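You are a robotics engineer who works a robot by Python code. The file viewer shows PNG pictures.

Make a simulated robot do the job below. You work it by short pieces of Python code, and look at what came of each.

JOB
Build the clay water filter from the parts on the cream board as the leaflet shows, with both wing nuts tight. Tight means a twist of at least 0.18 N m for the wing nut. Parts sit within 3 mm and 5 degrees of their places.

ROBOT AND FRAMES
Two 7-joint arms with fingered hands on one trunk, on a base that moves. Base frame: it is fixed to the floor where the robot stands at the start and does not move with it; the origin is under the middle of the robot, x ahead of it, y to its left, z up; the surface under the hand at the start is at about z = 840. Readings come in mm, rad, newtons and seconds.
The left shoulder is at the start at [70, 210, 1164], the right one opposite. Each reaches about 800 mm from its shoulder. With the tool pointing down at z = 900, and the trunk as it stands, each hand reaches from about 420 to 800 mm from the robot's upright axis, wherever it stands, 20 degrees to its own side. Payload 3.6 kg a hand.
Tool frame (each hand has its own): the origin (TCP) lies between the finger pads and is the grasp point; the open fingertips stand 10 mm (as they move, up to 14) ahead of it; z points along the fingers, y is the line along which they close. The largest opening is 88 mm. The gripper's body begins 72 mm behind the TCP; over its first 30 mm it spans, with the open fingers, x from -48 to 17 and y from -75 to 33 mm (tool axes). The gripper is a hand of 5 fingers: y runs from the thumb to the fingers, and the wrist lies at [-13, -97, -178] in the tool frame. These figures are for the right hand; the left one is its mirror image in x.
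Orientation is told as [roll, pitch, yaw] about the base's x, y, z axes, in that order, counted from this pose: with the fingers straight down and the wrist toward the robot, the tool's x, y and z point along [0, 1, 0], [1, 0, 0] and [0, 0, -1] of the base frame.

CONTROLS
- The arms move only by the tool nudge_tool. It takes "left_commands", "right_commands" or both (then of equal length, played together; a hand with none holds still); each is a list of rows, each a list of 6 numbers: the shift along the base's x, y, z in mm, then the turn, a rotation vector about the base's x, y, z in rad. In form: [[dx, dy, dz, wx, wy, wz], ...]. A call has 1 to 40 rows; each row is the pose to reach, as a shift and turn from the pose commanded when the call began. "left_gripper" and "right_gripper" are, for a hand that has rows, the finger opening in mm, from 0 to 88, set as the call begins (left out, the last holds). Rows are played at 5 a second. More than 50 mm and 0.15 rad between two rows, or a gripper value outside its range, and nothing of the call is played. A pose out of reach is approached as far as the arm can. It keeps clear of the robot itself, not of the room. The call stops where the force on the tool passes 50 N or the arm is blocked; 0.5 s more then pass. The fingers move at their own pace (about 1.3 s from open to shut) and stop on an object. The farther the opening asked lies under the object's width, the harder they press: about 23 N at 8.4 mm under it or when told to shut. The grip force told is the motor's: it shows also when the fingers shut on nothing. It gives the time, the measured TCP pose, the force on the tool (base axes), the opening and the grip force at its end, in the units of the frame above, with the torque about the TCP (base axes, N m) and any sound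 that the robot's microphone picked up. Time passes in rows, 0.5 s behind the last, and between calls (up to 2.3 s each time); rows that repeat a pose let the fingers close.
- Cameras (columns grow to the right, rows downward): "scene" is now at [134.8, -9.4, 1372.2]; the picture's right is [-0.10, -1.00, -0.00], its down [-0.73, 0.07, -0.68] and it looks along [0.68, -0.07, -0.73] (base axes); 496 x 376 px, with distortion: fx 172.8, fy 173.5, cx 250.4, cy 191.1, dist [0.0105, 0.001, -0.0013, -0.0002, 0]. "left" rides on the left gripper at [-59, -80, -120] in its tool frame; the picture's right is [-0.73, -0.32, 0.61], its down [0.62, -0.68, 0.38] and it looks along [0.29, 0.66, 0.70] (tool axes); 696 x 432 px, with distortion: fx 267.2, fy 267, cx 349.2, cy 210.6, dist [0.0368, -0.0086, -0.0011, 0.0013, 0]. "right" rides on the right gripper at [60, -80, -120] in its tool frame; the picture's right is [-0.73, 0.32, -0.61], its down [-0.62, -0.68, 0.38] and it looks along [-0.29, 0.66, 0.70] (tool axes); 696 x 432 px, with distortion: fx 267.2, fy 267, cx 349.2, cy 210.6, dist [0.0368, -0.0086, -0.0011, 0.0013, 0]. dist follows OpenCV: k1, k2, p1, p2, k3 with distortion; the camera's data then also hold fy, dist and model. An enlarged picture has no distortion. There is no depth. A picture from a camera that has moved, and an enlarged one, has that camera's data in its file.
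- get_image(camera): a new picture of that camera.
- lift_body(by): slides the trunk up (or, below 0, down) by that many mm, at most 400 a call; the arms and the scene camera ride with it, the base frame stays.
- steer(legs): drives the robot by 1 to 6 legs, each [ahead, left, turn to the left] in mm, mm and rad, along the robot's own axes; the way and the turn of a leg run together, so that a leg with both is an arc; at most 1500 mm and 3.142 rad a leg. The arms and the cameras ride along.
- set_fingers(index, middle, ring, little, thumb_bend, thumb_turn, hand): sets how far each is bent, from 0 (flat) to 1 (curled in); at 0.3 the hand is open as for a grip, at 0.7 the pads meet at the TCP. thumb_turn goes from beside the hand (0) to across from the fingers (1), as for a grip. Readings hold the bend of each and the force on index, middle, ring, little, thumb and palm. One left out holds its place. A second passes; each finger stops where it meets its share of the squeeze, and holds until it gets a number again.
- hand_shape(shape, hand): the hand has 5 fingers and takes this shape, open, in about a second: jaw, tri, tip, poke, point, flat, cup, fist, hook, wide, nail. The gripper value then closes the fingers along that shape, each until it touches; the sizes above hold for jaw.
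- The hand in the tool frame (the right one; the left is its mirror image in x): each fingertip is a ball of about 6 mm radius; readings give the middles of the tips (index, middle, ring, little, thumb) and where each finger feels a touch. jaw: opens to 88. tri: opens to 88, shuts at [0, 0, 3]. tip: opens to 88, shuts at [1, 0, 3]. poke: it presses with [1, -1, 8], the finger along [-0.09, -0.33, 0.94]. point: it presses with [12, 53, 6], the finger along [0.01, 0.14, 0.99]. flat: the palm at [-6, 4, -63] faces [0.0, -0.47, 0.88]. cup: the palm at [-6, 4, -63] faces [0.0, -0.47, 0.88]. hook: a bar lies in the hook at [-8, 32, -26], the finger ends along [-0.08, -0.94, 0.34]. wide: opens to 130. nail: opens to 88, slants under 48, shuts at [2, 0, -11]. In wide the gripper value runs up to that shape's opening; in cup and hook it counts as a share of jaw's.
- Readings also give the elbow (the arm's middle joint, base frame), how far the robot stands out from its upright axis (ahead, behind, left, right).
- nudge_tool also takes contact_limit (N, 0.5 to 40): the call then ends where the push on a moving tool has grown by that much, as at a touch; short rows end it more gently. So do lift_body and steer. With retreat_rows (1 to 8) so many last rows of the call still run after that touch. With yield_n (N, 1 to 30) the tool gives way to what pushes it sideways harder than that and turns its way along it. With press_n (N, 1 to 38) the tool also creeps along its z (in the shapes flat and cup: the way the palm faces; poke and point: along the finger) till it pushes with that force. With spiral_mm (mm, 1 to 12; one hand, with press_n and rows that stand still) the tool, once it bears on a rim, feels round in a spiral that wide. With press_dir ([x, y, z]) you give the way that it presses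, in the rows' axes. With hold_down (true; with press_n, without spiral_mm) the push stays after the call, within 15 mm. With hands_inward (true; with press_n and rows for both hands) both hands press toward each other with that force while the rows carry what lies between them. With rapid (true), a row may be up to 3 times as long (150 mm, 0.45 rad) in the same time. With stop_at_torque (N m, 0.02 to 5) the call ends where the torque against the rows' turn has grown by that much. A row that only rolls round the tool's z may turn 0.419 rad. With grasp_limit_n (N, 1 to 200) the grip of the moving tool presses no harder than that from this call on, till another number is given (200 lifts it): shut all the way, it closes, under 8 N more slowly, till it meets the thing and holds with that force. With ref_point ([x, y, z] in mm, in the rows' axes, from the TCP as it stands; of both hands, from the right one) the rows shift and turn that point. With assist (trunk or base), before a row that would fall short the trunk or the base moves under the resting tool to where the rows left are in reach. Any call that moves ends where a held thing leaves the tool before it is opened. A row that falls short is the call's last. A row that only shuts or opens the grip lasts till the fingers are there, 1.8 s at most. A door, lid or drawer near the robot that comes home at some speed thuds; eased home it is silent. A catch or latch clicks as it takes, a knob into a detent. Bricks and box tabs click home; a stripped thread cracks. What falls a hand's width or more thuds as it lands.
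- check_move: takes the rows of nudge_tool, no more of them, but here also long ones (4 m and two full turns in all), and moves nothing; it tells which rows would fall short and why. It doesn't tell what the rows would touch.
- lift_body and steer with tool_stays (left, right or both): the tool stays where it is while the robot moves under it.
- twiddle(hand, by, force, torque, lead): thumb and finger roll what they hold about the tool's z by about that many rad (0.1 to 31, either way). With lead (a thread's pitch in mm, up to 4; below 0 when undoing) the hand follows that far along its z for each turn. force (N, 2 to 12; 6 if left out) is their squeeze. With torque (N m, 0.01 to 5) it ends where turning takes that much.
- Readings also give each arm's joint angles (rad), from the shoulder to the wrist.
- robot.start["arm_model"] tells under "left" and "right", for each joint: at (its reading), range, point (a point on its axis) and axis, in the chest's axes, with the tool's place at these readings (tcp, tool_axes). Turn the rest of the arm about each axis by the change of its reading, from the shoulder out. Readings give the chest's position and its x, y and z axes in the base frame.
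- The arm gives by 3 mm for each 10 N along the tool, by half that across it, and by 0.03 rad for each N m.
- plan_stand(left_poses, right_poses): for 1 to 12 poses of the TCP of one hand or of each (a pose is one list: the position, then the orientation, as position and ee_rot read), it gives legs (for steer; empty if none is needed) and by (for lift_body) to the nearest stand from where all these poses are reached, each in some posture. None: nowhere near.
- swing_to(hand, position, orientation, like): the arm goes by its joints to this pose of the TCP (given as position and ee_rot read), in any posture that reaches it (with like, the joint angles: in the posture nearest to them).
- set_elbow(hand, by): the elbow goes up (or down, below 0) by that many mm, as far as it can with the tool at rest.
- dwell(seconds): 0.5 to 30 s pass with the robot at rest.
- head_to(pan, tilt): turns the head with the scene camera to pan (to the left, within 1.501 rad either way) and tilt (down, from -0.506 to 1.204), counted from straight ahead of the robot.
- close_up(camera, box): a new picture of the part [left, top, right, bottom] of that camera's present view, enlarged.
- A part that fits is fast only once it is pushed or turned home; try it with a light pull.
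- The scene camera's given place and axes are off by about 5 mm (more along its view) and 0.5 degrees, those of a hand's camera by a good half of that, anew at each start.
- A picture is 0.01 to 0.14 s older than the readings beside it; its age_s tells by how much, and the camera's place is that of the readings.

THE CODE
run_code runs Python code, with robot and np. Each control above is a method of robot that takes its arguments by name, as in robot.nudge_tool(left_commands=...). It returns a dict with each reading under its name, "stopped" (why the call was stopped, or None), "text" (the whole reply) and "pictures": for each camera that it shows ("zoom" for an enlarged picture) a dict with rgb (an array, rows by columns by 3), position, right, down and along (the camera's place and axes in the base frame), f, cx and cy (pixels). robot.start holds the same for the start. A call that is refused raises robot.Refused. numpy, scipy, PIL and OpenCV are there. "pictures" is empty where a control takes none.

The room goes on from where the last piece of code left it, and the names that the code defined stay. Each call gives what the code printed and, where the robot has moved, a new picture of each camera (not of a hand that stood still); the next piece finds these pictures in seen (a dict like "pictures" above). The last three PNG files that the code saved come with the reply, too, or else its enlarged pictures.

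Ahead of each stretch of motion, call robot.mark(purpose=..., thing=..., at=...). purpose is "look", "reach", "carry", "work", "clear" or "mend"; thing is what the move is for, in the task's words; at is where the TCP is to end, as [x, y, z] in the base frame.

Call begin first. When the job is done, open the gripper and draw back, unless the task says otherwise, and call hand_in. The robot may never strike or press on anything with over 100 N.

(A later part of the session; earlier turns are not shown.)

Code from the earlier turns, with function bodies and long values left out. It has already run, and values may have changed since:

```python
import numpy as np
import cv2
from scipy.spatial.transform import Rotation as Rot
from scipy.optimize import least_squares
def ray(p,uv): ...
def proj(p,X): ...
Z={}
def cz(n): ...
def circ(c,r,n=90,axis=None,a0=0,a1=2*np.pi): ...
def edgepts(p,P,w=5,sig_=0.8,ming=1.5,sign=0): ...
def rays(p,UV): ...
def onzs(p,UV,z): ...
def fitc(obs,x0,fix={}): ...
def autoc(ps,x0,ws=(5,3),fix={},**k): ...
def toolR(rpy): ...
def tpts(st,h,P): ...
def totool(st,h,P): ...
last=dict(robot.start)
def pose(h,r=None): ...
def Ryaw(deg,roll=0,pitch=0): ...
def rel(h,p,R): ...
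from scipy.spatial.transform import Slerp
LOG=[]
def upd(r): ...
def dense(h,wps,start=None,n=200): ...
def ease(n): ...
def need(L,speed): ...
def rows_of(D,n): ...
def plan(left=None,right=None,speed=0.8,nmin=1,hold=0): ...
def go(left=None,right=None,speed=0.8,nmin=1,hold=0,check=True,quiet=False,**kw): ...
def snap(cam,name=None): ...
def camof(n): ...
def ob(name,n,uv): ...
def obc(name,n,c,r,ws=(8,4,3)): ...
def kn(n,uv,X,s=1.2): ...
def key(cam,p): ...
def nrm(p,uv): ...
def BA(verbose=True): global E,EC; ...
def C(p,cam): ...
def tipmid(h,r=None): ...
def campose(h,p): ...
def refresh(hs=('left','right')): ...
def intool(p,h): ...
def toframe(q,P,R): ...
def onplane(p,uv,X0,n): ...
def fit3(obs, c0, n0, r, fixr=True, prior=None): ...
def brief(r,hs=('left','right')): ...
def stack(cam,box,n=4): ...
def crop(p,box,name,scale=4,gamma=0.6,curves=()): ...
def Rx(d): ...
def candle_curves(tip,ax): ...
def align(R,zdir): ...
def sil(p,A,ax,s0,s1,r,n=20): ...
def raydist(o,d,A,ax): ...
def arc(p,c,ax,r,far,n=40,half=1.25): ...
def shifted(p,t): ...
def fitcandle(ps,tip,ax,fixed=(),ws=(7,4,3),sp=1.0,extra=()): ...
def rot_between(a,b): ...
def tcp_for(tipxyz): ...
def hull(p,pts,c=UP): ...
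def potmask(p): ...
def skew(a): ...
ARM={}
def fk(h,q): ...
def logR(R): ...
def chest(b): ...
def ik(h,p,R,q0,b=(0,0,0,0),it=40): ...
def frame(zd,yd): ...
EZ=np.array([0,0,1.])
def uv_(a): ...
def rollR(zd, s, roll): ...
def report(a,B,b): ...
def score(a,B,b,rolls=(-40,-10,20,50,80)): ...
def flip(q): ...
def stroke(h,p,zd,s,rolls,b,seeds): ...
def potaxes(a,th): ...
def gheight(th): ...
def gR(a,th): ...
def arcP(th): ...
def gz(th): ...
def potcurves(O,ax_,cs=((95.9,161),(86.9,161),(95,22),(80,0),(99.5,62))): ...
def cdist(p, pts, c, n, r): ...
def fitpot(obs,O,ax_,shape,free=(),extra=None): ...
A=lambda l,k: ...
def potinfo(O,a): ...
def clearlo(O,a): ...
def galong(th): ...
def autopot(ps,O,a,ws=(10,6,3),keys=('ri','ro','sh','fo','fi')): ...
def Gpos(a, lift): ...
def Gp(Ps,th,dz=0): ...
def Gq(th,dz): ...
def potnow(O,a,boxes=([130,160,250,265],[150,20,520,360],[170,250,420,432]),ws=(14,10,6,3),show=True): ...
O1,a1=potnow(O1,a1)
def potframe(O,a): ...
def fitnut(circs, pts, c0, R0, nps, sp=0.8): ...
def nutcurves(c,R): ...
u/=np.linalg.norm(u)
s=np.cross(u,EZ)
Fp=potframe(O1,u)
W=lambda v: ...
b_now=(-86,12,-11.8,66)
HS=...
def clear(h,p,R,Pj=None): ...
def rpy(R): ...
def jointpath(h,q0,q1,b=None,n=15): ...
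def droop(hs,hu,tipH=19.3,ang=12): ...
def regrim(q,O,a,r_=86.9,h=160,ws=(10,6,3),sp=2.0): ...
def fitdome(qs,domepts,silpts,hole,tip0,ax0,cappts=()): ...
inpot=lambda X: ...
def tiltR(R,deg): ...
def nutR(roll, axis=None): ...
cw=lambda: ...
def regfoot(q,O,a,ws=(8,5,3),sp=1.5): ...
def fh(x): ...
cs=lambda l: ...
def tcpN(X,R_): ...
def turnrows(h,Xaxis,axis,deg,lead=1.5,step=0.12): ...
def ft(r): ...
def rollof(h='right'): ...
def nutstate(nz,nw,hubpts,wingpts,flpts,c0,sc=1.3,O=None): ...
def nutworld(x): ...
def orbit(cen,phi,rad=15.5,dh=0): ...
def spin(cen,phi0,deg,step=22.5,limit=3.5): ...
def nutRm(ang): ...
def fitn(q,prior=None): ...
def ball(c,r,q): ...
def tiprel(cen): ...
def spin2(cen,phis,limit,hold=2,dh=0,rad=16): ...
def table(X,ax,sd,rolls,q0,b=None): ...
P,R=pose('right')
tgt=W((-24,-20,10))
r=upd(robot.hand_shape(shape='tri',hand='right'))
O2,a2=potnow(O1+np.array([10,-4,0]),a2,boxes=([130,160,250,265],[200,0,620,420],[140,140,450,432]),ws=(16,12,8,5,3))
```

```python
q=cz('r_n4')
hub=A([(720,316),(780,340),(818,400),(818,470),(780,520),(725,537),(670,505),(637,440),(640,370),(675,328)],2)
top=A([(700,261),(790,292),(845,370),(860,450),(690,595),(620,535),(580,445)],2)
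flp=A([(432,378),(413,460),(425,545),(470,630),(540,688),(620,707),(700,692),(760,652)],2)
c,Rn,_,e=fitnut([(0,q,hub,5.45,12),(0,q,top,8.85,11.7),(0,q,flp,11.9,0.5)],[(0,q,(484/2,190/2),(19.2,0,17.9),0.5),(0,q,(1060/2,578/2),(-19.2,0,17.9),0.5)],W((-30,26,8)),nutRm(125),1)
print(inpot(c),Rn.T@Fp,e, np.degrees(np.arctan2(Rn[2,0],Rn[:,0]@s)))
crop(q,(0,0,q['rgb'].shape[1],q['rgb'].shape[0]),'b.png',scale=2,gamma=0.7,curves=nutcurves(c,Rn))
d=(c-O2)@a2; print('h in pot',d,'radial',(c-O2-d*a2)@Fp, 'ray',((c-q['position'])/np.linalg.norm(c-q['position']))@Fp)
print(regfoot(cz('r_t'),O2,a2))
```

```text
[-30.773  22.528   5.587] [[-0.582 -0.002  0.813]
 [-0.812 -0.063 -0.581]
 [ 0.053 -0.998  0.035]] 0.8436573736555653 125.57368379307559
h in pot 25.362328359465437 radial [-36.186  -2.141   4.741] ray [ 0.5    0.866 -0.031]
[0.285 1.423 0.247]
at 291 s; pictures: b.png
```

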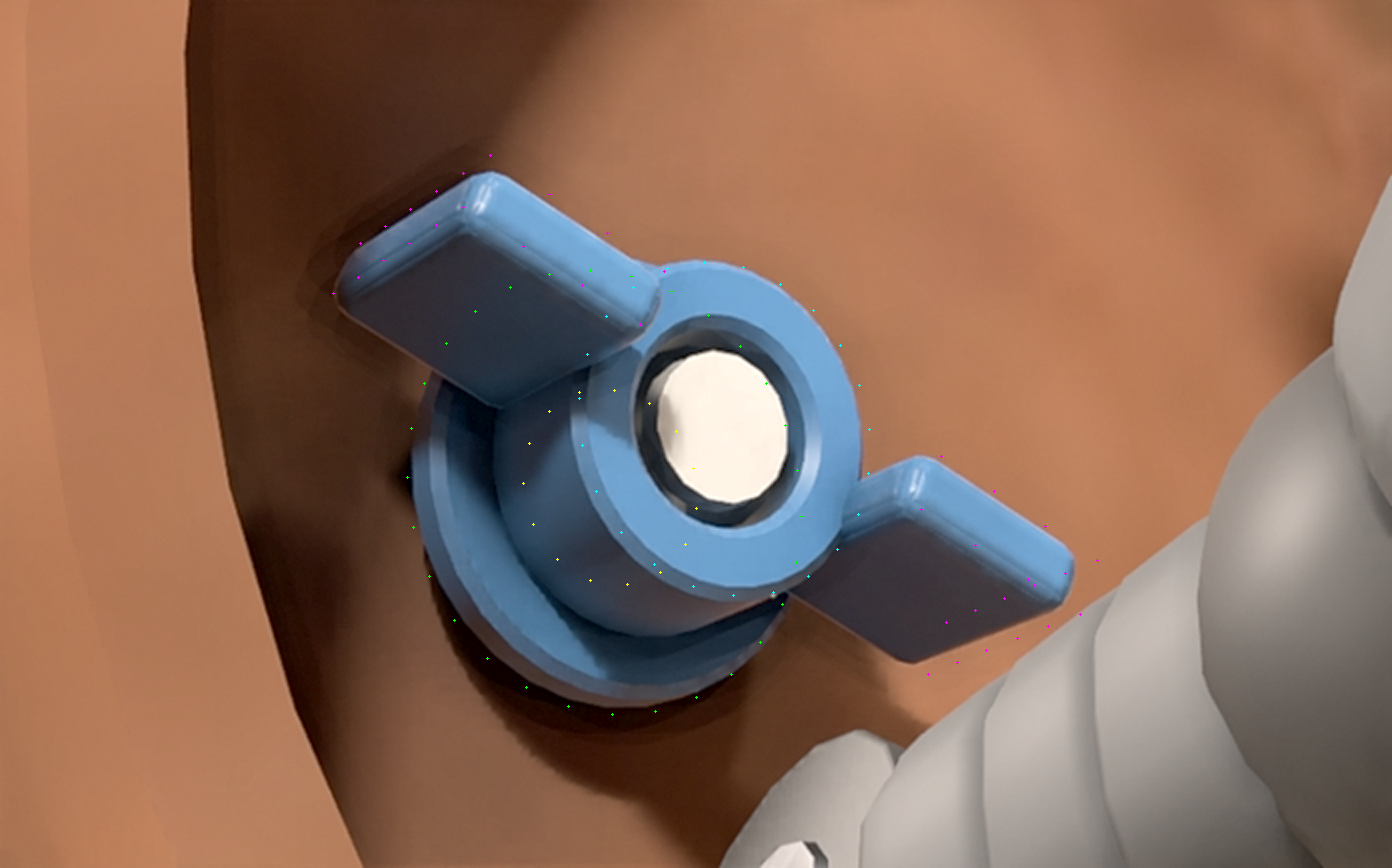

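```python
def tipdepth(q,c0,R0,show=None):
    # fit hub chamfer (5.45 @12), flange (12 @0.5) and tip flat (r, depth) with auto edges
    x=np.r_[c0,0,0,3.9,11.4]
    def un(x):
        n=R0[:,2]+x[3]*R0[:,0]+x[4]*R0[:,1]; return x[:3],n/np.linalg.norm(n)
    g=q['rgb'].astype(float); 
    m=((g.min(2)>0.75*g.min(2).max())).astype(np.uint8)
    c,n=un(x); uv=proj(q,np.array([c+11.4*n]))[0]
    nl,lab=cv2.connectedComponents(m); k=lab[int(uv[1]),int(uv[0])]
    cs=max(cv2.findContours((lab==k).astype(np.uint8),cv2.RETR_EXTERNAL,cv2.CHAIN_APPROX_NONE)[0],key=len)[:,0,:].astype(float)
    return cs
def depthfit(q,hub,tipc,c0,n0):
    def f(x):
        c=x[:3]; return np.r_[cdist(q,hub,c,n0,5.45)/0.1,cdist(q,tipc,c+x[3]*n0,n0,x[4])/0.2]
    r=least_squares(f,np.r_[c0+12*n0,-0.5,4],loss='soft_l1'); return r.x[3:].round(2)
cs=tipdepth(q,c,Rn); print('385deg',depthfit(q,hub,cs[::5],c,Rn[:,2]))
q2=cz('r_n2'); hub2=A([(690,285),(760,305),(800,370),(800,450),(765,510),(710,532),(625,470),(602,400),(612,335),(645,297)],2)
c2=W((-35.8,25.5,4.5)); 
o,d=ray(q2,np.array([690,408])/2); c2=o+d*(((W((0,14,0))-o)@u)/(d@u))+11.4*u
cs2=tipdepth(q2,c2,nutRm(-48)); print('200deg',depthfit(q2,hub2,cs2[::5],c2,-u))
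print([k for k in Z if k.startswith('r_')][-22:])
```

```text
385deg [-0.46  3.57]
200deg [ 7.65 -0.01]
['r_g6', 'r_g7', 'r_g8', 'r_g9', 'r_t', 'r_st', 'r_n6', 'r_st2', 'r_i1', 'r_i1w', 'r_i2', 'r_i2w', 'r_i3', 'r_i3w', 'r_i4', 'r_i5', 'r_i5w', 'r_i6', 'r_n1', 'r_n1w', 'r_n2w', 'r_n3w']
at 291 s; pictures: none, as the robot has not moved
```

```python
tp2=A([(680,328),(712,331),(742,353),(759,393),(760,425),(750,462),(722,488),(690,492),(655,478),(630,448),(620,405),(626,370),(648,342)],2)
print('200deg',depthfit(q2,hub2,tp2,c2,-u))
for n in ('r_i5','r_i6'): print(n,Z[n]['rgb'].shape, inpot(campose('right',Z[n])[0]))
crop(cz('r_i6'),(0,0,Z['r_i6']['rgb'].shape[1],Z['r_i6']['rgb'].shape[0]),'a.png',scale=2,gamma=0.7)
crop(cz('r_i5'),(0,0,Z['r_i5']['rgb'].shape[1],Z['r_i5']['rgb'].shape[0]),'b.png',scale=2,gamma=0.7)
```

```text
200deg [-1.15  3.73]
r_i5 (434, 696, 3) [-35.781 -31.414   6.768]
r_i6 (434, 696, 3) [-24.721   6.602  12.662]
at 291 s; pictures: a.png, b.png
```

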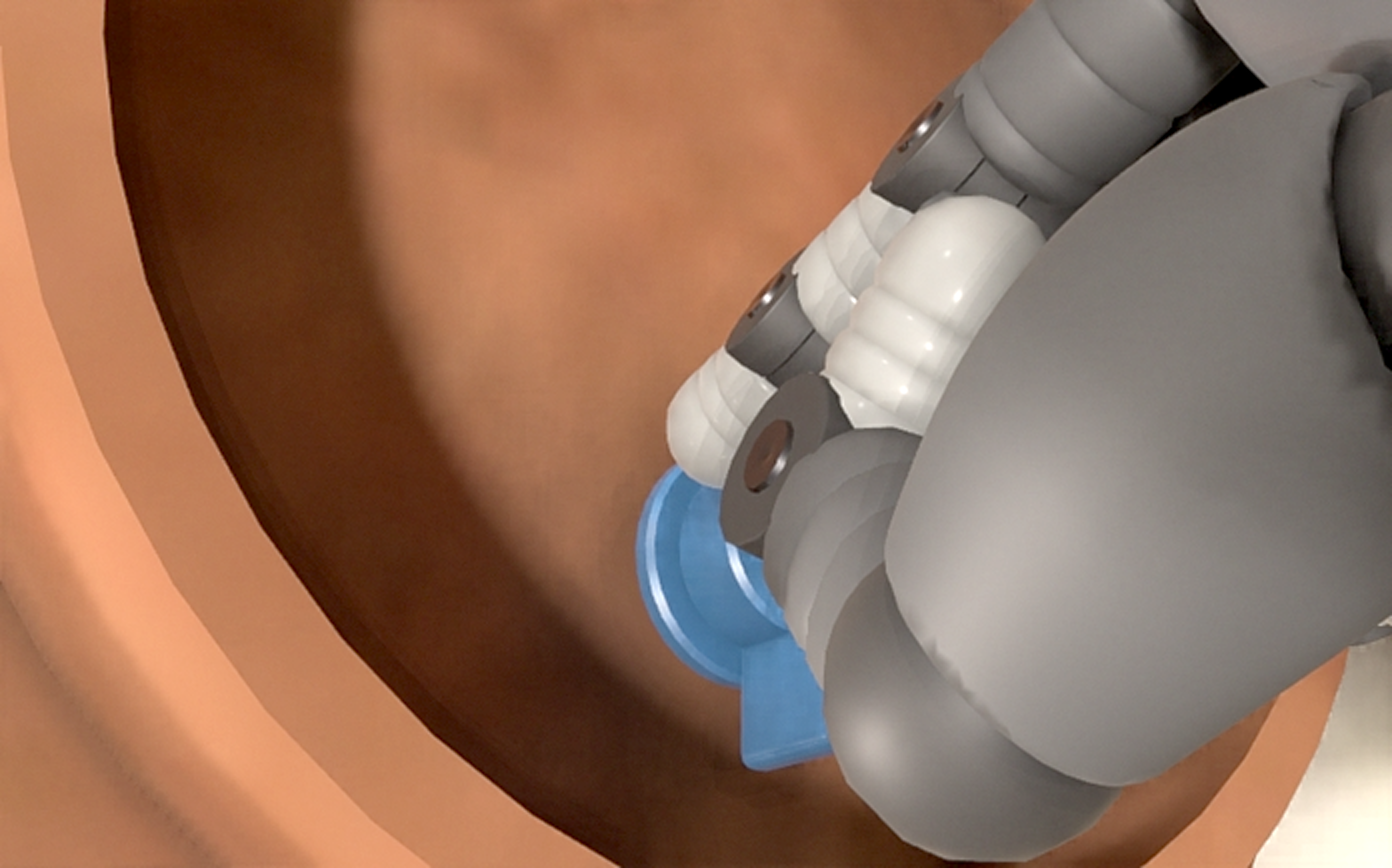

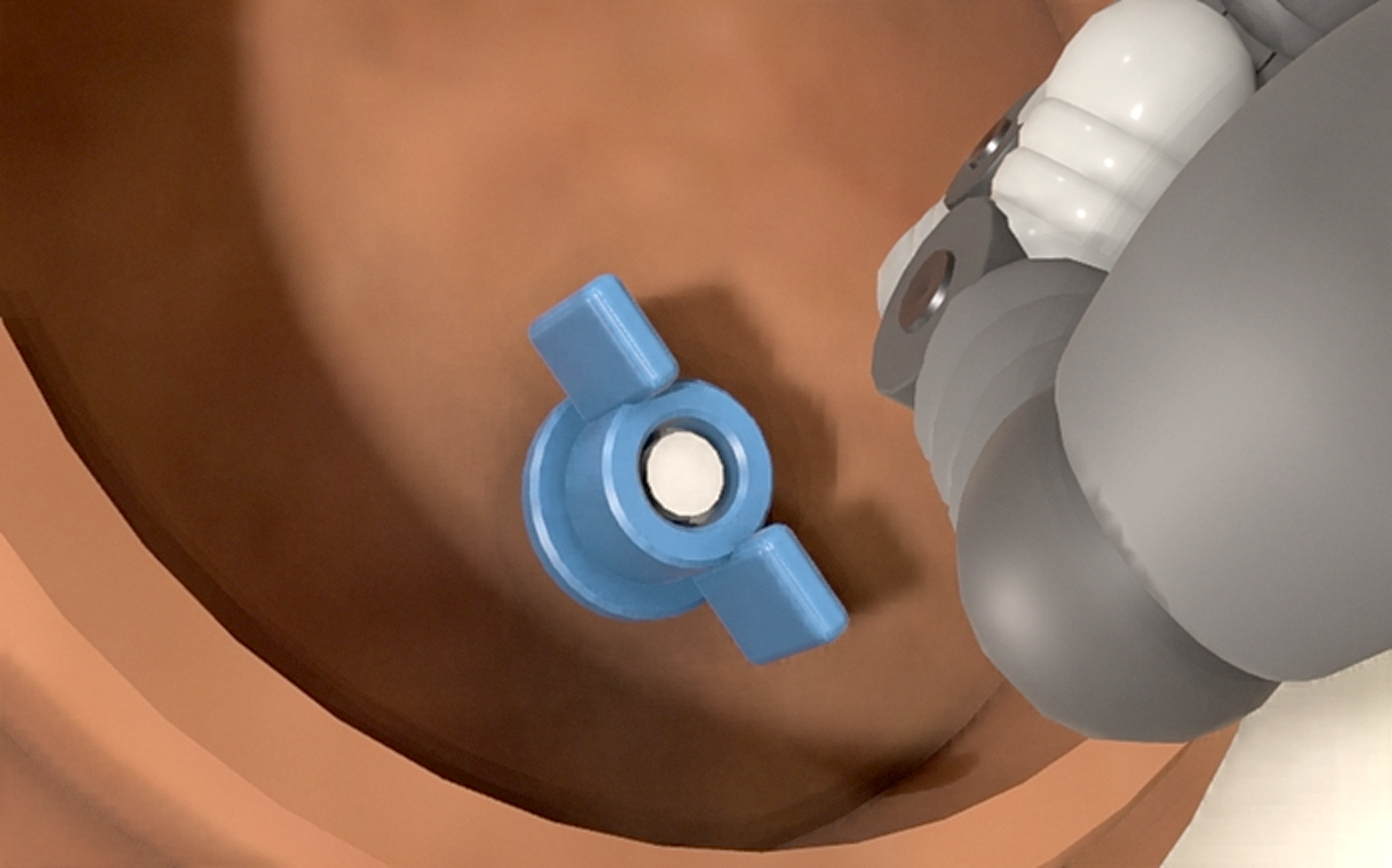

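```python
O1_old,u_old,s_old=O1.copy(),u.copy(),s.copy()
NUT=W((-30.4,22.8,5.6))
def setframe(O,a):
    global O1,a1,u,s,Fp
    O1=np.array(O,float); a1=np.array(a,float); u=np.array([a[0],a[1],0.]); u/=np.linalg.norm(u); s=np.cross(u,EZ); Fp=np.c_[s,u,EZ]
setframe(O2,a2); print(inpot(NUT), inpot(pose('left')[0]))
def rowsto(h,poses):
    P,R=pose(h); return [list(np.array(p)-P)+list(logR(Q@R.T)) for p,Q in poses]
Rg=rollR(u,s,-35.5); G=NUT-12.8*u
P,R=pose('right'); h0=(P-G)@u
sl=Slerp([0,1],Rot.from_matrix([R,Rg])); lat=P-G-h0*u
ps=[(G+u*h0*k+lat*m,sl(1-m).as_matrix()) for k,m in ((1,.7),(1,.35),(.97,.1),(.85,0),(.65,0),(.42,0),(.22,0),(.08,0),(0,0),(0,0))]
robot.mark(purpose='reach',thing='wing nut',at=[float(x) for x in G])
r=upd(robot.nudge_tool(right_commands=rowsto('right',ps),right_gripper=24,contact_limit=4)); brief(r,['right']); ft(r); print(inpot(pose('right')[0])-inpot(G), r['right_fingertips'])
Z['r_n5']=stack('right',(275,215,395,305),2)
crop(cz('r_n5'),(0,0,Z['r_n5']['rgb'].shape[1],Z['r_n5']['rgb'].shape[0]),'a.png',scale=2,gamma=0.7,curves=nutcurves(NUT,nutRm(125.5)))
```

```text
[-35.86   25.678   4.384] [-35.307 123.895   5.424]
right pos [377.1, 18.3, 956.0] rpy [ 90.3 -35.7 -17.9] F [0.8, 0.2, 0.4] M [0.01, 0.0, -0.01] w 24.3 g 0.1 ff [0.1, 0.0, 0.0, 0.0, 0.0, 0.0]
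left F(s,u,up) [-0.1  1.6 -0.3] M [ 0.03 -0.01 -0.01]  right F(s,u,up) [0.7 0.4 0.4] M [ 0.01  0.   -0.01]  
[-1.158  0.73   0.24 ] [[6.8, 18.0, 3.7], [-7.1, 17.7, 2.7], [-21.1, -5.8, -47.3], [-30.5, -6.8, -51.8], [-0.2, -19.3, 2.1]]
at 293 s; pictures: scene, right, a.png
```

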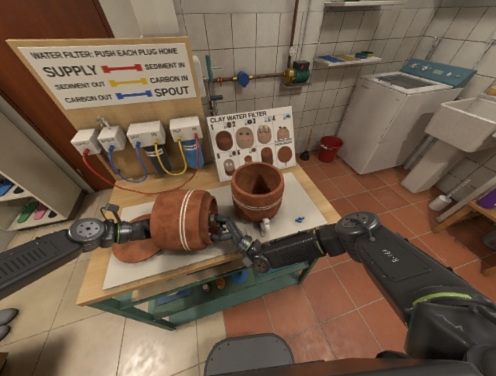

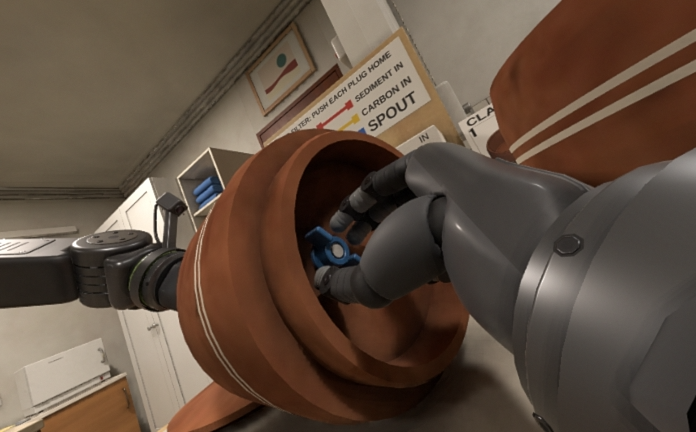

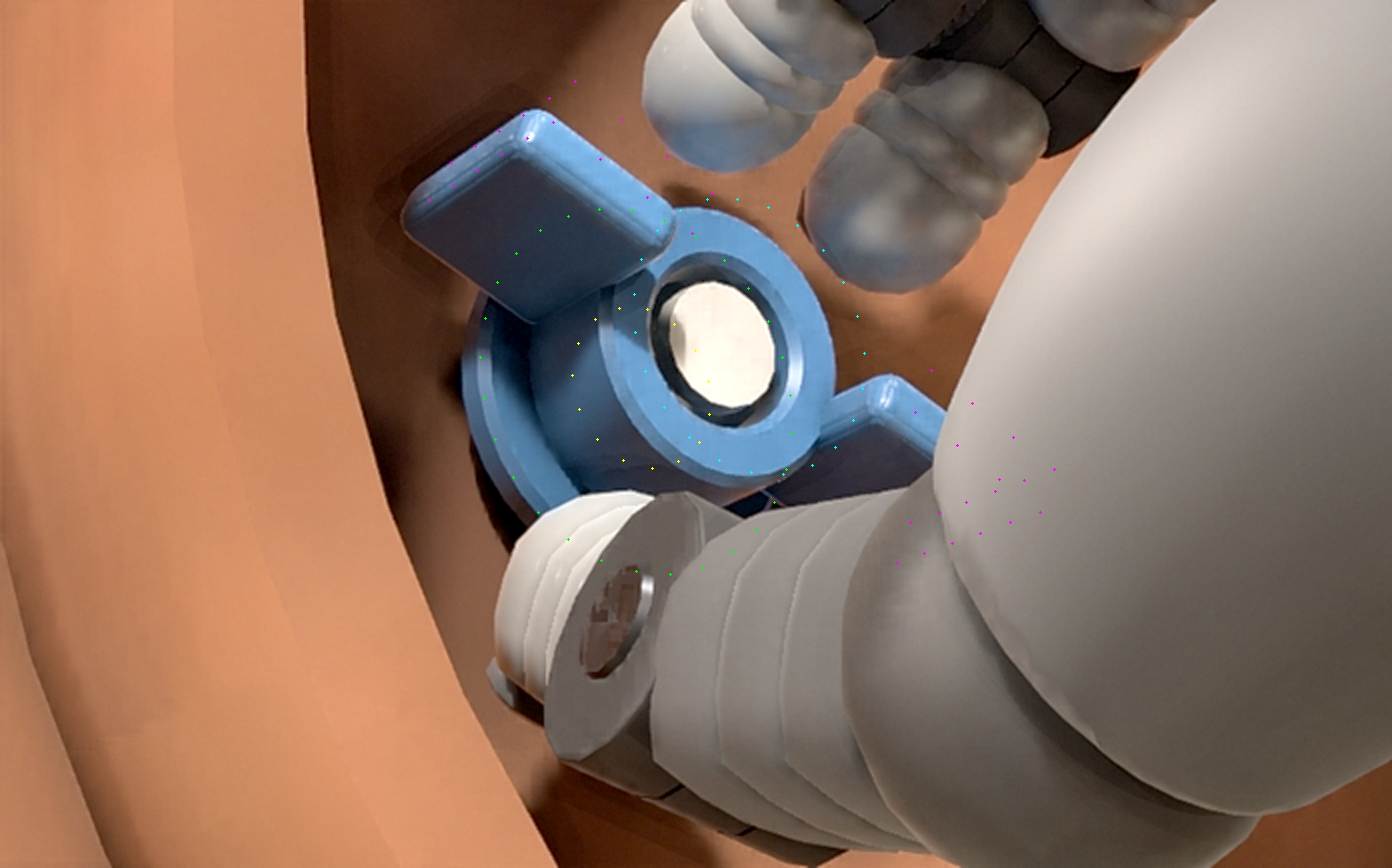

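```python
q5=cz('r_n5')
hub5=A([(715,253),(765,280),(798,335),(802,390),(775,422),(740,428),(695,408),(660,360),(650,305),(675,262)],2)
top5=A([(700,208),(775,245),(820,310),(834,380),(700,470),(640,410),(603,330)],2)
fl5=A([(478,297),(462,360),(470,430),(500,490),(528,522)],2)
for ci,pi,n in (([(0,q5,hub5,5.45,12),(0,q5,top5,8.85,11.7),(0,q5,fl5,11.9,0.5)],[(0,q5,(537/2,128/2),(19.2,0,17.9),0.5)],1),
   ([(0,q5,hub5,5.45,12),(0,q5,top5,8.85,11.7),(0,q5,fl5,11.9,0.5),(1,q,hub,5.45,12),(1,q,top,8.85,11.7),(1,q,flp,11.9,0.5)],[(0,q5,(537/2,128/2),(19.2,0,17.9),0.5),(1,q,(484/2,190/2),(19.2,0,17.9),0.5),(1,q,(1060/2,578/2),(-19.2,0,17.9),0.5)],2)):
    c,Rn,T_,e=fitnut(ci,pi,NUT,nutRm(125),n); P,R=pose('right'); print(inpot(c),'tool',R.T@(c-P),T_[:,:] if n>1 else '',e)
o1,d1=ray(q,np.array([727,426])/2); o2,d2=ray(q5,np.array([727,340])/2)
tt=np.linalg.lstsq(np.c_[d1,-d2],o2-o1,rcond=None)[0]; print(inpot(o1+tt[0]*d1)+[0,12,0],inpot(o2+tt[1]*d2)+[0,12,0])
```

```text
[-37.163  26.99    3.947] tool [-0.499 -0.563 13.38 ]  0.7962380030528972
[-36.828  27.053   4.101] tool [-0.569 -0.202 13.444] [[-0.391  1.239 -0.189]] 0.8875357097936275
[-29.794  34.712   4.404] [-30.099  34.948   4.899]
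at 293 s; pictures: none, as the robot has not moved
```

```python
robot.mark(purpose='work',thing='wing nut',at=[float(x) for x in pose('right')[0]-18*s])
r=upd(robot.nudge_tool(right_commands=[list(1.0*u)+[0,0,0]]*2,right_gripper=0,grasp_limit_n=14)); brief(r,['right']); ft(r); print(r['right_fingertips'])
```

```text
right pos [379.0, 18.9, 956.0] rpy [ 90.3 -35.7 -17.9] F [1.1, -0.4, 0.9] M [0.03, 0.03, -0.03] w 8.0 g 12.5 ff [4.6, 3.2, 0.1, 0.0, 6.3, 0.0]
  | right_touch: [[6.0, 5.8, 4.6], [-6.5, 6.5, 3.7], -, -, [0.1, -9.7, 3.4]]
left F(s,u,up) [-0.  -0.2 -0.6] M [-0.04 -0.01 -0.06]  right F(s,u,up) [ 1.2 -0.   0.9] M [ 0.02  0.04 -0.03]  
[[8.8, 9.1, 3.7], [-6.9, 10.2, 3.8], [-21.1, -5.8, -47.3], [-31.0, -7.4, -53.1], [0.4, -14.5, 3.2]]
at 294 s; pictures: scene, right
```

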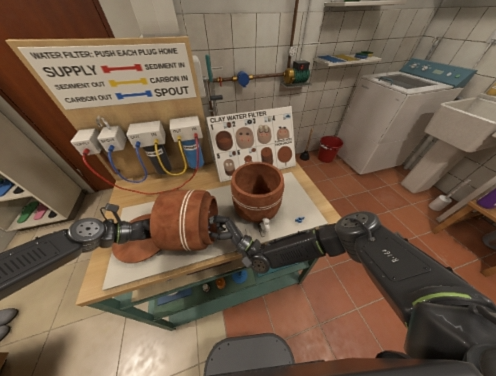

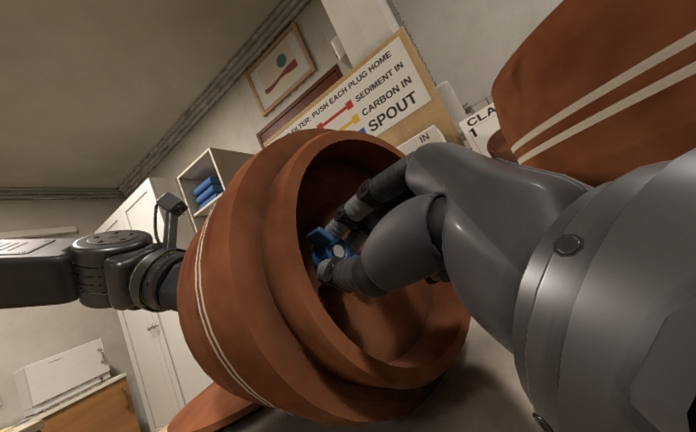

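```python
def stroke(dr,dl=0,shift=(0,0,0),stop=0.15,step=0.13,cr=(-0.3,-0.5,3),cl=(-0.5,0,3),hold=2,lead=1.5,**kw):
    n=int(np.ceil(np.radians(max(abs(dr),abs(dl)))/step)); sh=Fp@np.array(shift,float); cmd={}
    for h,d,cc in (('right',dr,cr),('left',-dl,cl)):
        if h=='left' and dl==0 and not np.any(sh): continue
        P,R=pose(h); X=P+R@np.array(cc); rows=[]
        for k in range(1,n+1):
            f=k/n; t=np.radians(d)*f; Q=Rot.from_rotvec(u*t).as_matrix()
            rows.append(list(X+Q@(P-X)-P+sh*f+(u*lead*(dr+dl)*f/360 if h=='right' else 0))+list(u*t))
        cmd[h+'_commands']=rows+[rows[-1]]*hold
    t=robot.check_move(**cmd)['text']
    if 'every row is in reach' not in t or 'fall' in t: print('CHECK',t); raise RuntimeError
    r=upd(robot.nudge_tool(**cmd,stop_at_torque=stop,**kw)); brief(r); ft(r); print('rolls',rollof('right').round(1),rollof('left').round(1)); return r
table(NUT+Fp@np.array([-18,0,-6.7]),u,s,[-60,-50,-35,40,70,80,85,90,95],last['right_joint angles'])
r=stroke(120,0,shift=(-18,0,-6.7))
```

```text
-60 0.0 0.46 5 [65. -4. 45.] [ 0.63  0.38 -1.47  1.35  0.74  0.95  0.63]
-50 0.0 0.49 5 [68.  9. 58.] [ 0.69  0.41 -1.59  1.44  0.99  0.92  0.58]
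-35 0.0 0.52 5 [73. 25. 77.] [ 0.79  0.44 -1.74  1.57  1.34  0.9   0.53]
40 0.0 0.21 4 [ 83.  49. 111.] [ 1.42  0.39 -2.22  1.98  2.65  0.74  1.01]
70 0.0 0.17 2 [ 50.  58. 107.] [ 1.69  0.28 -2.4   1.95  2.64  0.41  1.73]
80 0.0 0.19 2 [ 32.  59. 105.] [ 1.69  0.31 -2.37  1.91  2.55  0.25  1.96]
85 0.0 0.23 2 [ 23.  59. 103.] [ 1.67  0.33 -2.34  1.88  2.46  0.16  2.1 ]
90 0.0 0.28 2 [ 14.  60. 101.] [ 1.64  0.36 -2.29  1.86  2.34  0.06  2.26]
95 0.0 0.38 2 [ 4. 59. 99.] [ 1.57  0.41 -2.19  1.83  2.21 -0.07  2.4 ]
left pos [395.4, 126.7, 950.9] rpy [-75.7  41.4  -9.1] F [-1.3, 0.2, 2.3] M [-0.04, 0.09, -0.07] w 38.3 g 22.9 ff [10.5, 10.9, 0.1, 0.1, 23.0, 0.1]
right pos [360.9, 25.6, 948.4] rpy [ 88.1  84.2 -19.4] F [-1.6, 0.7, 4.4] M [-0.02, -0.07, -0.02] w 6.8 g 13.6 ff [8.0, 6.5, 0.1, 0.1, 15.0, 0.0]
  | left_touch: [[-7.3, 23.9, 3.8], [6.9, 25.9, 2.8], -, -, [0.9, -25.6, 3.4]] / right_touch: [[5.0, 3.3, 3.1], [-4.8, 5.5, 5.3], -, -, [-0.8, -10.4, 3.0]]
left F(s,u,up) [-1.3 -0.2  2.3] M [-0.07  0.07 -0.07]  right F(s,u,up) [-1.7  0.2  4.4] M [ 0.   -0.07 -0.02]  
rolls 84.2 41.7
at 298 s; pictures: scene, right, left
```

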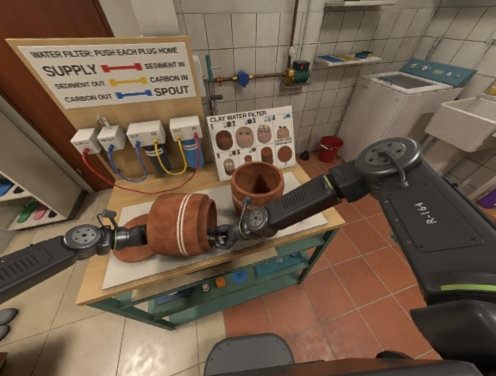

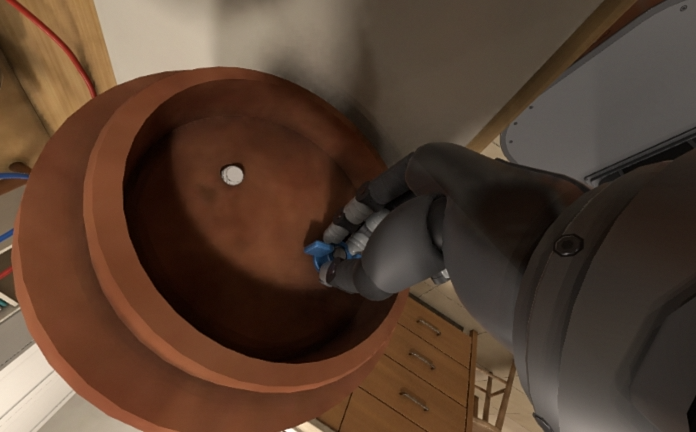

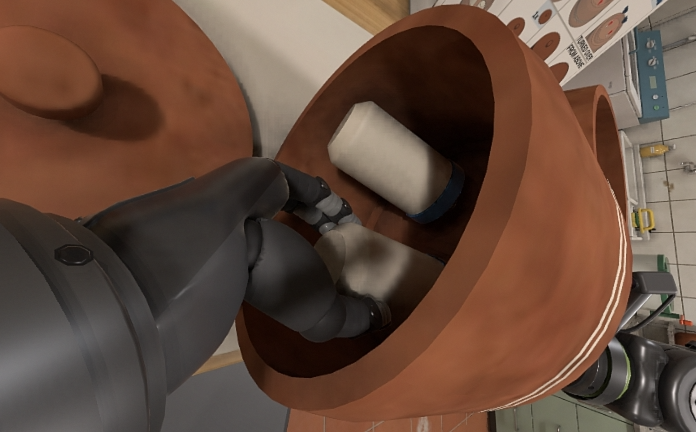

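```python
O2,a2=potnow(O1-18*s,a1,boxes=([130,160,250,265],[200,0,620,420],[10,50,430,432]),ws=(14,10,6,3),show=False)
print(inpot(O2))
Z['r_n6']=stack('right',(285,215,385,295),2); Z['r_f1']=stack('right',(205,152,265,197),3); Z['l_f1']=stack('left',(315,90,495,235),3)
for n,f_ in (('r_n6','a.png'),('r_f1','b.png'),('l_f1','c.png')):
    crop(cz(n),(0,0,Z[n]['rgb'].shape[1],Z[n]['rgb'].shape[0]),f_,scale=1.5 if 0 else 2,gamma=0.6)
```

```text
0.48 tilt 91.3 a 17.1 low 851.1 O [391.488  -0.282 953.575]
[-17.682   0.25    2.2  ]
at 298 s; pictures: a.png, b.png, c.png
```

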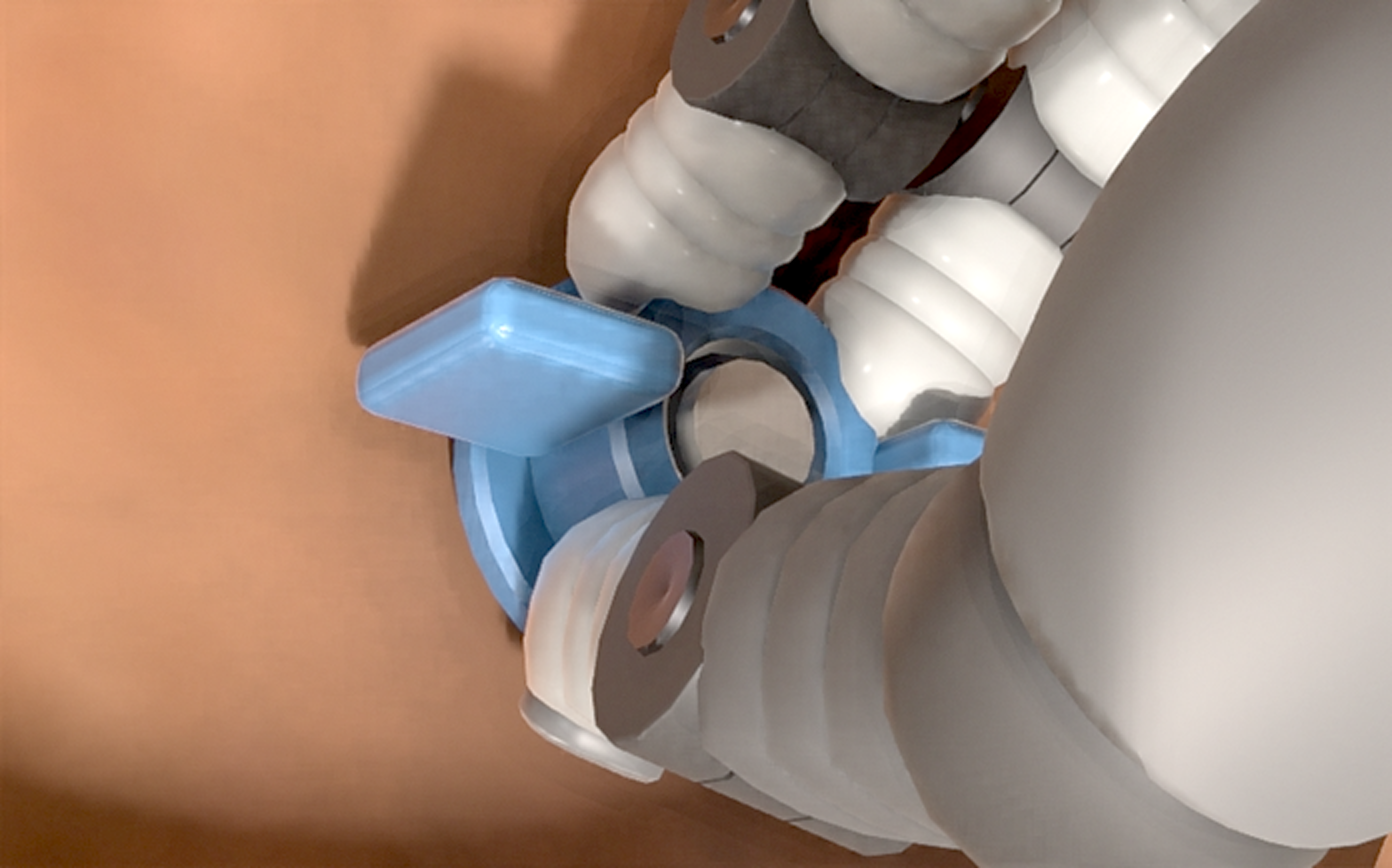

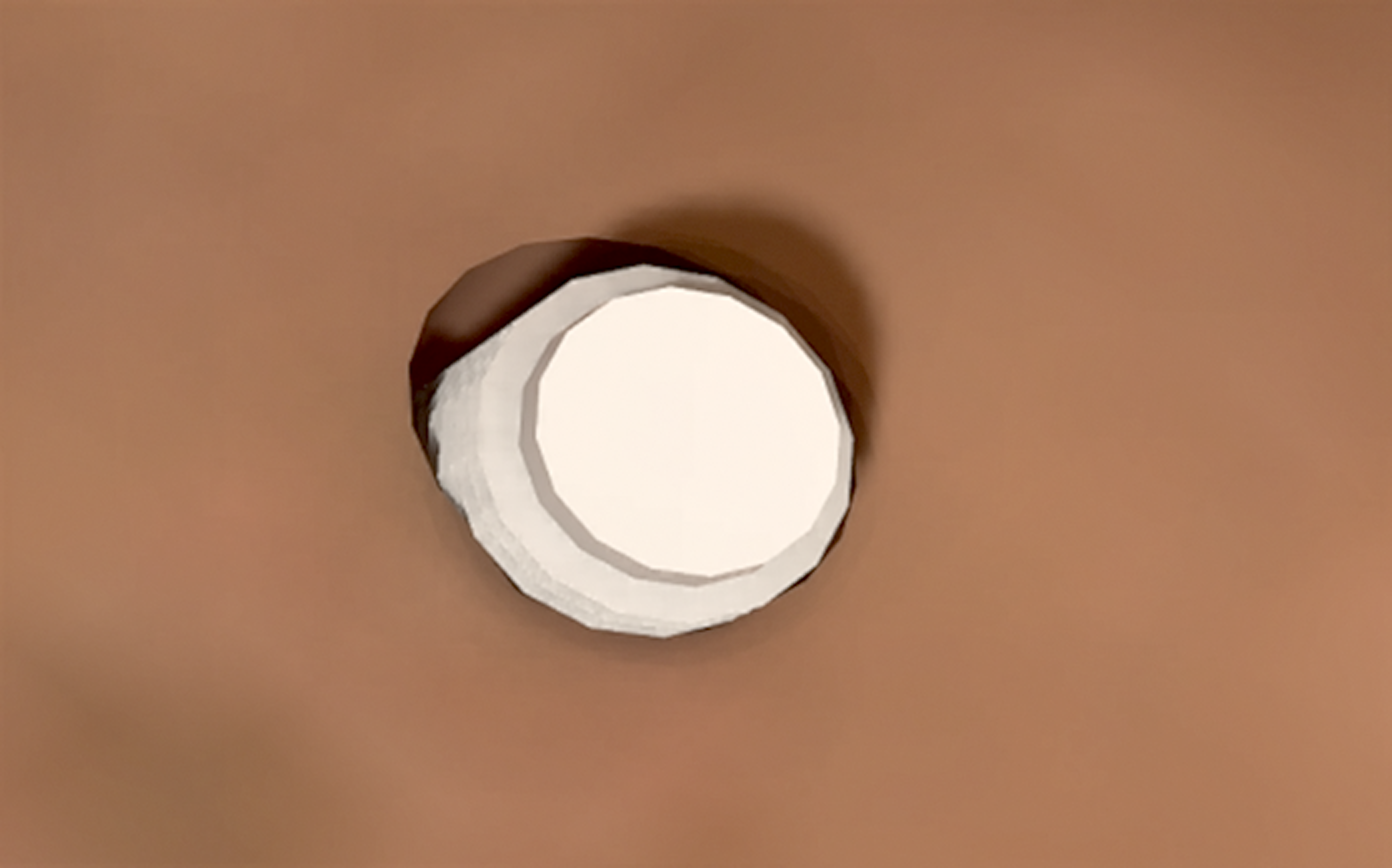

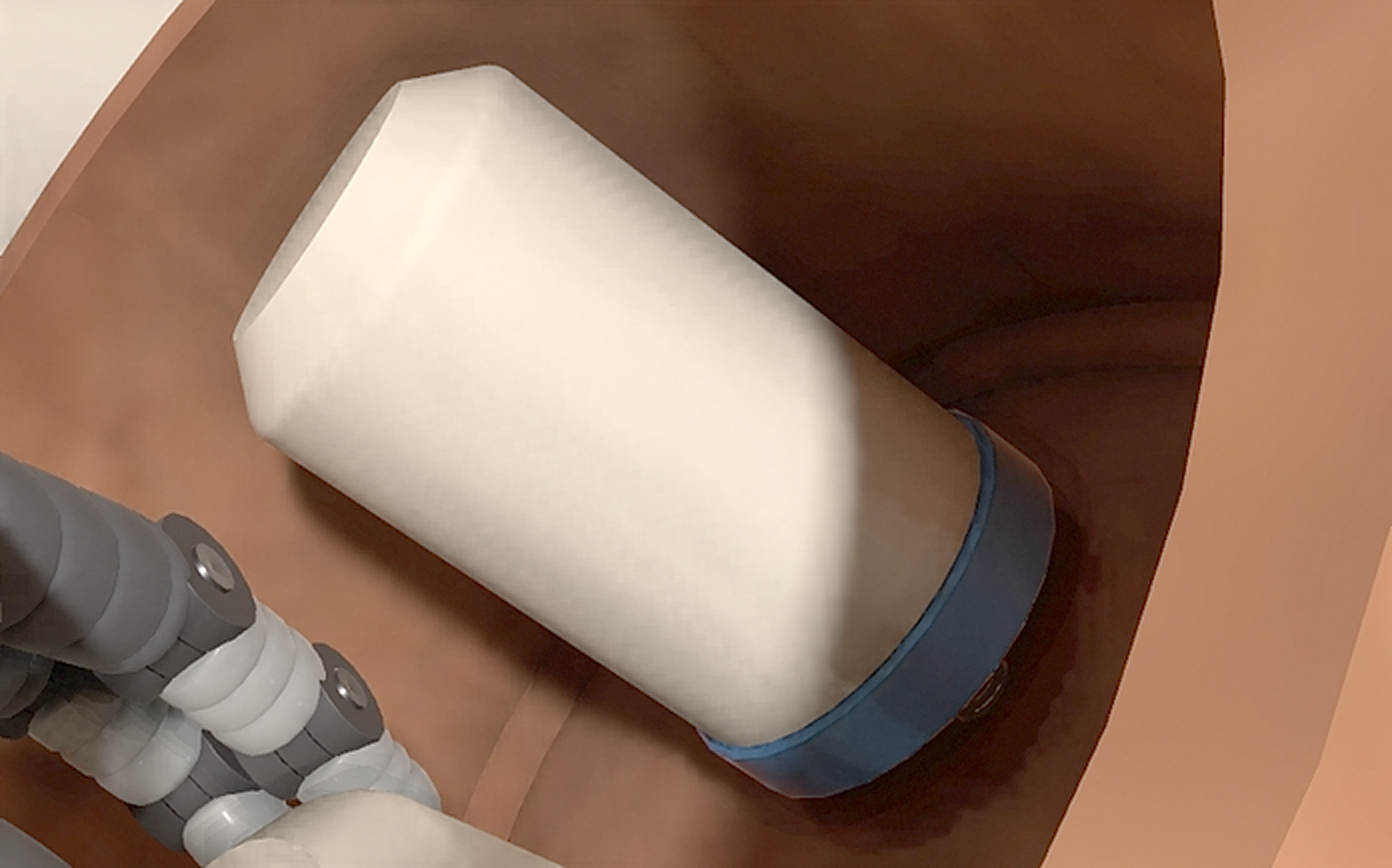

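```python
def wingang(q,uvw,c,sc=2):
    o,d=ray(q,np.array(uvw)/sc); X=o+d*(((c-17.9*u-o)@u)/(d@u)); v=(X-c)@Fp; return np.degrees(np.arctan2(v[2],v[0]))%180, np.hypot(v[0],v[2])
q6=cz('r_n6'); P,R=pose('right')
o,d=ray(q6,np.array([746,420])/2)
for zt in (0,1,2,3): 
    X=o+d*(((P+zt*R[:,2]-o)@u)/(d@u)); print(zt,R.T@(X-P),wingang(q6,(502,305),X+12*u))
print(inpot(P))
def ltable(rolls):
    P,R=pose('left'); q=np.array(last['left_joint angles']); r0=rollof('left')
    for r_ in rolls:
        Q=Rot.from_rotvec(u*np.radians(r_-r0)).as_matrix()@R; q,err,mg,j,Pj=ik('left',P,Q,q,b_now)
        X=np.array([P+Q@(np.array(c)*[-1,1,1]) for c,_ in HS]); rr=np.array([x for _,x in HS]); v=(X-O2)@Fp
        rad=np.hypot(v[:,0],v[:,2]); dr=np.hypot(np.maximum(v[:,1]-160,0),np.clip(rad,86.9,96)-rad)-rr
        print(r_,round(err,1),round(mg,2),j,'rim',dr.min().round(),dr.argmin(),'lowest',(X[:,2]-rr).min().round(),q.round(2))
ltable([42,55,70,85,95,110])
```

```text
0 [ 1.765 -3.81  -0.016] (np.float64(29.563074835594154), np.float64(18.90086198447261))
1 [ 1.292 -3.122  0.987] (np.float64(29.49486779852784), np.float64(19.028835101433717))
2 [ 0.819 -2.435  1.991] (np.float64(29.42757214151156), np.float64(19.156834824629144))
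3 [ 0.345 -1.747  2.994] (np.float64(29.3611699010396), np.float64(19.28486062427702))
[-54.667  15.664  -2.976]
42 0.0 0.59 4 rim 12.0 1 lowest 911.0 [ 0.64  1.3  -1.12  1.84  2.27 -0.56  0.77]
55 0.0 0.67 5 rim 16.0 1 lowest 913.0 [ 0.77  1.27 -1.19  1.8   2.16 -0.74  1.07]
70 0.0 0.47 5 rim 19.0 7 lowest 917.0 [ 0.95  1.21 -1.32  1.71  2.15 -0.95  1.29]
85 0.0 0.33 5 rim 16.0 7 lowest 916.0 [ 1.28  1.13 -1.71  1.59  2.32 -1.08  1.39]
95 0.0 0.25 5 rim 15.0 7 lowest 915.0 [ 1.47  1.04 -1.97  1.5   2.48 -1.16  1.41]
110 0.0 0.06 5 rim 13.0 7 lowest 914.0 [ 1.54  0.91 -2.13  1.34  2.64 -1.35  1.48]
at 298 s; pictures: none, as the robot has not moved
```

```python
ltable([42,30,20,10,0])
r=upd(robot.dwell(seconds=0.6)) if 0 else None
print([(l['time'],(np.array(l['right_moment'])@Fp).round(2)[1],(np.array(l['left_moment'])@Fp).round(2)[1]) for l in LOG[-9:]])
```

```text
42 0.0 0.59 4 rim 12.0 1 lowest 911.0 [ 0.64  1.3  -1.12  1.84  2.27 -0.56  0.77]
30 0.0 0.52 4 rim 9.0 1 lowest 911.0 [ 0.3   1.26 -0.78  1.86  2.34 -0.48  0.48]
20 0.0 0.57 4 rim 7.0 1 lowest 912.0 [ 0.01  1.13 -0.43  1.85  2.29 -0.52  0.31]
10 0.0 0.62 4 rim 6.0 1 lowest 912.0 [-0.13  0.96 -0.22  1.82  2.24 -0.6   0.13]
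0 0.0 0.65 4 rim 5.0 1 lowest 913.0 [-0.17  0.78 -0.08  1.78  2.22 -0.71 -0.06]
[(277.0, np.float64(0.03), np.float64(-0.01)), (278.7, np.float64(0.0), np.float64(0.0)), (281.1, np.float64(0.01), np.float64(0.02)), (286.2, np.float64(-0.03), np.float64(0.09)), (289.4, np.float64(-0.02), np.float64(-0.01)), (290.3, np.float64(0.01), np.float64(0.06)), (293.3, np.float64(0.0), np.float64(-0.01)), (294.2, np.float64(0.04), np.float64(-0.01)), (298.3, np.float64(-0.07), np.float64(0.07))]
at 298 s; pictures: none, as the robot has not moved
```

```python
setframe(O2,a2)
r=stroke(3,22,shift=(0,0,1.2),stop=0.15,step=0.08,cr=(0.4,-1.8,3),hold=4)
```

```text
left pos [393.9, 127.3, 952.6] rpy [-78.8  19.5 -10.5] F [-1.4, 0.1, 1.5] M [-0.02, 0.07, -0.11] w 38.4 g 23.4 ff [10.6, 9.8, 0.0, 0.0, 22.1, 0.1]
right pos [362.0, 26.1, 950.3] rpy [ 86.7  87.4 -21. ] F [0.5, 1.1, 4.8] M [-0.04, -0.01, -0.04] w 6.7 g 14.0 ff [8.1, 5.6, 0.1, 0.0, 14.7, 0.1]
  | left_touch: [[-7.0, 22.8, 3.1], [6.9, 24.6, 3.2], -, -, [-0.7, -25.9, 2.7]] / right_touch: [[5.0, 4.2, 4.0], [-5.0, 5.7, 5.0], -, -, [-1.0, -10.3, 2.5]]
left F(s,u,up) [-1.4 -0.3  1.5] M [-0.04  0.06 -0.11]  right F(s,u,up) [0.2 1.2 4.8] M [-0.04 -0.02 -0.04]  
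rolls 87.4 19.7
at 300 s; pictures: scene, right, left
```

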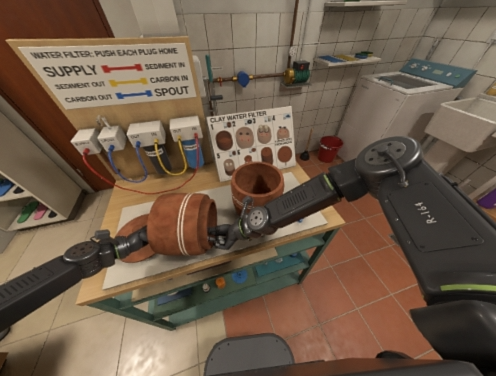

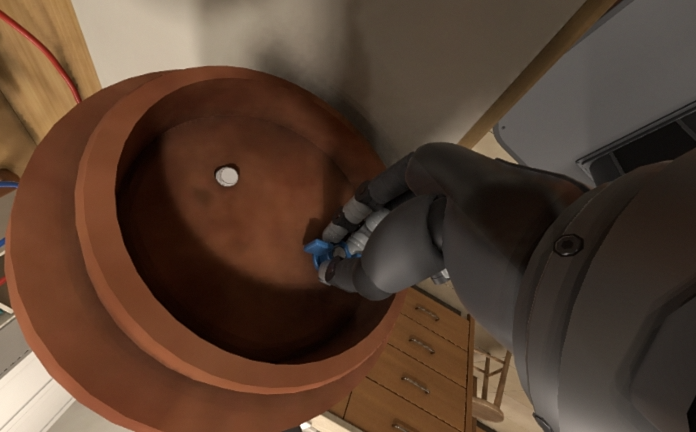

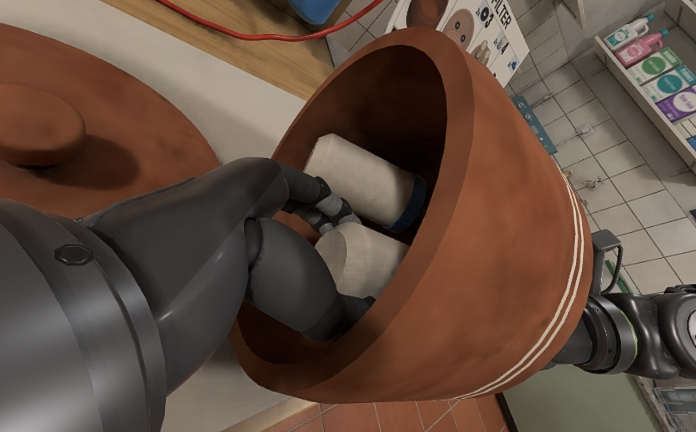

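```python
def back(NUT,roll1,dl,lshift=(0,0,0),depth=12.5,w=25,out=19,n=10,limit=6,cl=(-0.5,0,3)):
    P,R=pose('right'); r0=rollof('right'); R1=rollR(u,s,roll1); G=NUT-R1@np.array([-0.3,-0.5,depth])
    G0=NUT-R@np.array([-0.3,-0.5,depth]); ps=[(P,R),(P*.5+G0*.5-0.35*out*u,R),(G0-0.75*out*u,R)]; fs=[0,0,0]
    dz=np.radians(roll1-r0); E_=Rot.from_matrix(R1@(R@Rot.from_rotvec([0,0,dz]).as_matrix()).T).as_rotvec()
    for k,f in enumerate(ease(n)[0],1):
        Q=Rot.from_rotvec(E_*f).as_matrix()@R@Rot.from_rotvec([0,0,dz*f]).as_matrix()
        ps.append((G0*(1-f)+G*f-out*u*(0.92 if k in (1,n) else 1),Q)); fs.append(f)
    for k in (0.65,0.38,0.14,0,0): ps.append((G-k*out*u,R1)); fs.append(1)
    cmd={'right_commands':rowsto('right',ps)}
    if dl or np.any(lshift):
        Pl,Rl=pose('left'); X=Pl+Rl@np.array(cl); rows=[]
        for f in fs:
            t=np.radians(dl)*f; Q=Rot.from_rotvec(u*t).as_matrix(); rows.append(list(X+Q@(Pl-X)-Pl+Fp@np.array(lshift,float)*f)+list(u*t))
        cmd['left_commands']=rows
    t=robot.check_move(**cmd)['text']
    if 'every row is in reach' not in t or 'fall' in t: print('CHECK',t); raise RuntimeError
    r=upd(robot.nudge_tool(**cmd,right_gripper=w,contact_limit=limit)); brief(r); ft(r); print('rolls',rollof('right').round(1),rollof('left').round(1),r['time']); return r
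def nutpic(name,NUT,ang,box=(280,210,400,300)):
    Z[name]=stack('right',box,2); crop(cz(name),(0,0,Z[name]['rgb'].shape[1],Z[name]['rgb'].shape[0]),'a.png',scale=2,gamma=0.7,curves=nutcurves(NUT,nutRm(ang)))
print(ease(11)[0],ease(11)[1]*np.radians(122))
P,R=pose('right'); NUT=P+R@np.array([0.5,-2,14.3])+0.5*EZ; print(inpot(NUT))
robot.mark(purpose='work',thing='wing nut',at=[float(x) for x in NUT-12.5*u])
r=back(NUT,-35,61,lshift=(0,0,0.5),n=11)
nutpic('r_n7',NUT,-35)
```

```text
[0.045 0.135 0.247 0.359 0.471 0.583 0.696 0.808 0.904 0.968 1.   ] 0.23886397134665982
[-35.375  30.864  -0.792]
STOPPED: stopped in row 18 (right hand): the force on the tool changed by as much as was asked; the commanded pose now lies on the row's line, as far along as the tool got
left pos [397.4, 126.8, 952.7] rpy [-49.7  78.7  14.7] F [3.6, 0.0, 0.7] M [-0.07, -0.02, 0.01] w 37.7 g 22.9 ff [11.8, 11.1, 0.1, 0.0, 22.4, 0.0]
right pos [360.9, 14.1, 952.6] rpy [ 90.2 -35.2 -17.5] F [0.8, -2.6, -0.8] M [-0.02, -0.04, -0.02] w 23.7 g 0.0 ff [0.0, 2.2, 0.0, 0.0, 2.0, 0.1]
  | left_touch: [[-7.2, 23.8, 3.1], [7.2, 27.0, 2.9], -, -, [0.3, -24.5, 2.6]] / right_touch: [-, [-10.9, 18.7, 6.7], -, -, [2.5, -26.6, -2.0]]
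left F(s,u,up) [3.4 1.1 0.7] M [-0.06 -0.04  0.01]  right F(s,u,up) [ 1.5 -2.3 -0.8] M [-0.01 -0.04 -0.02]  
rolls -35.2 80.3 306.0
at 306 s; pictures: scene, right, left, a.png
```

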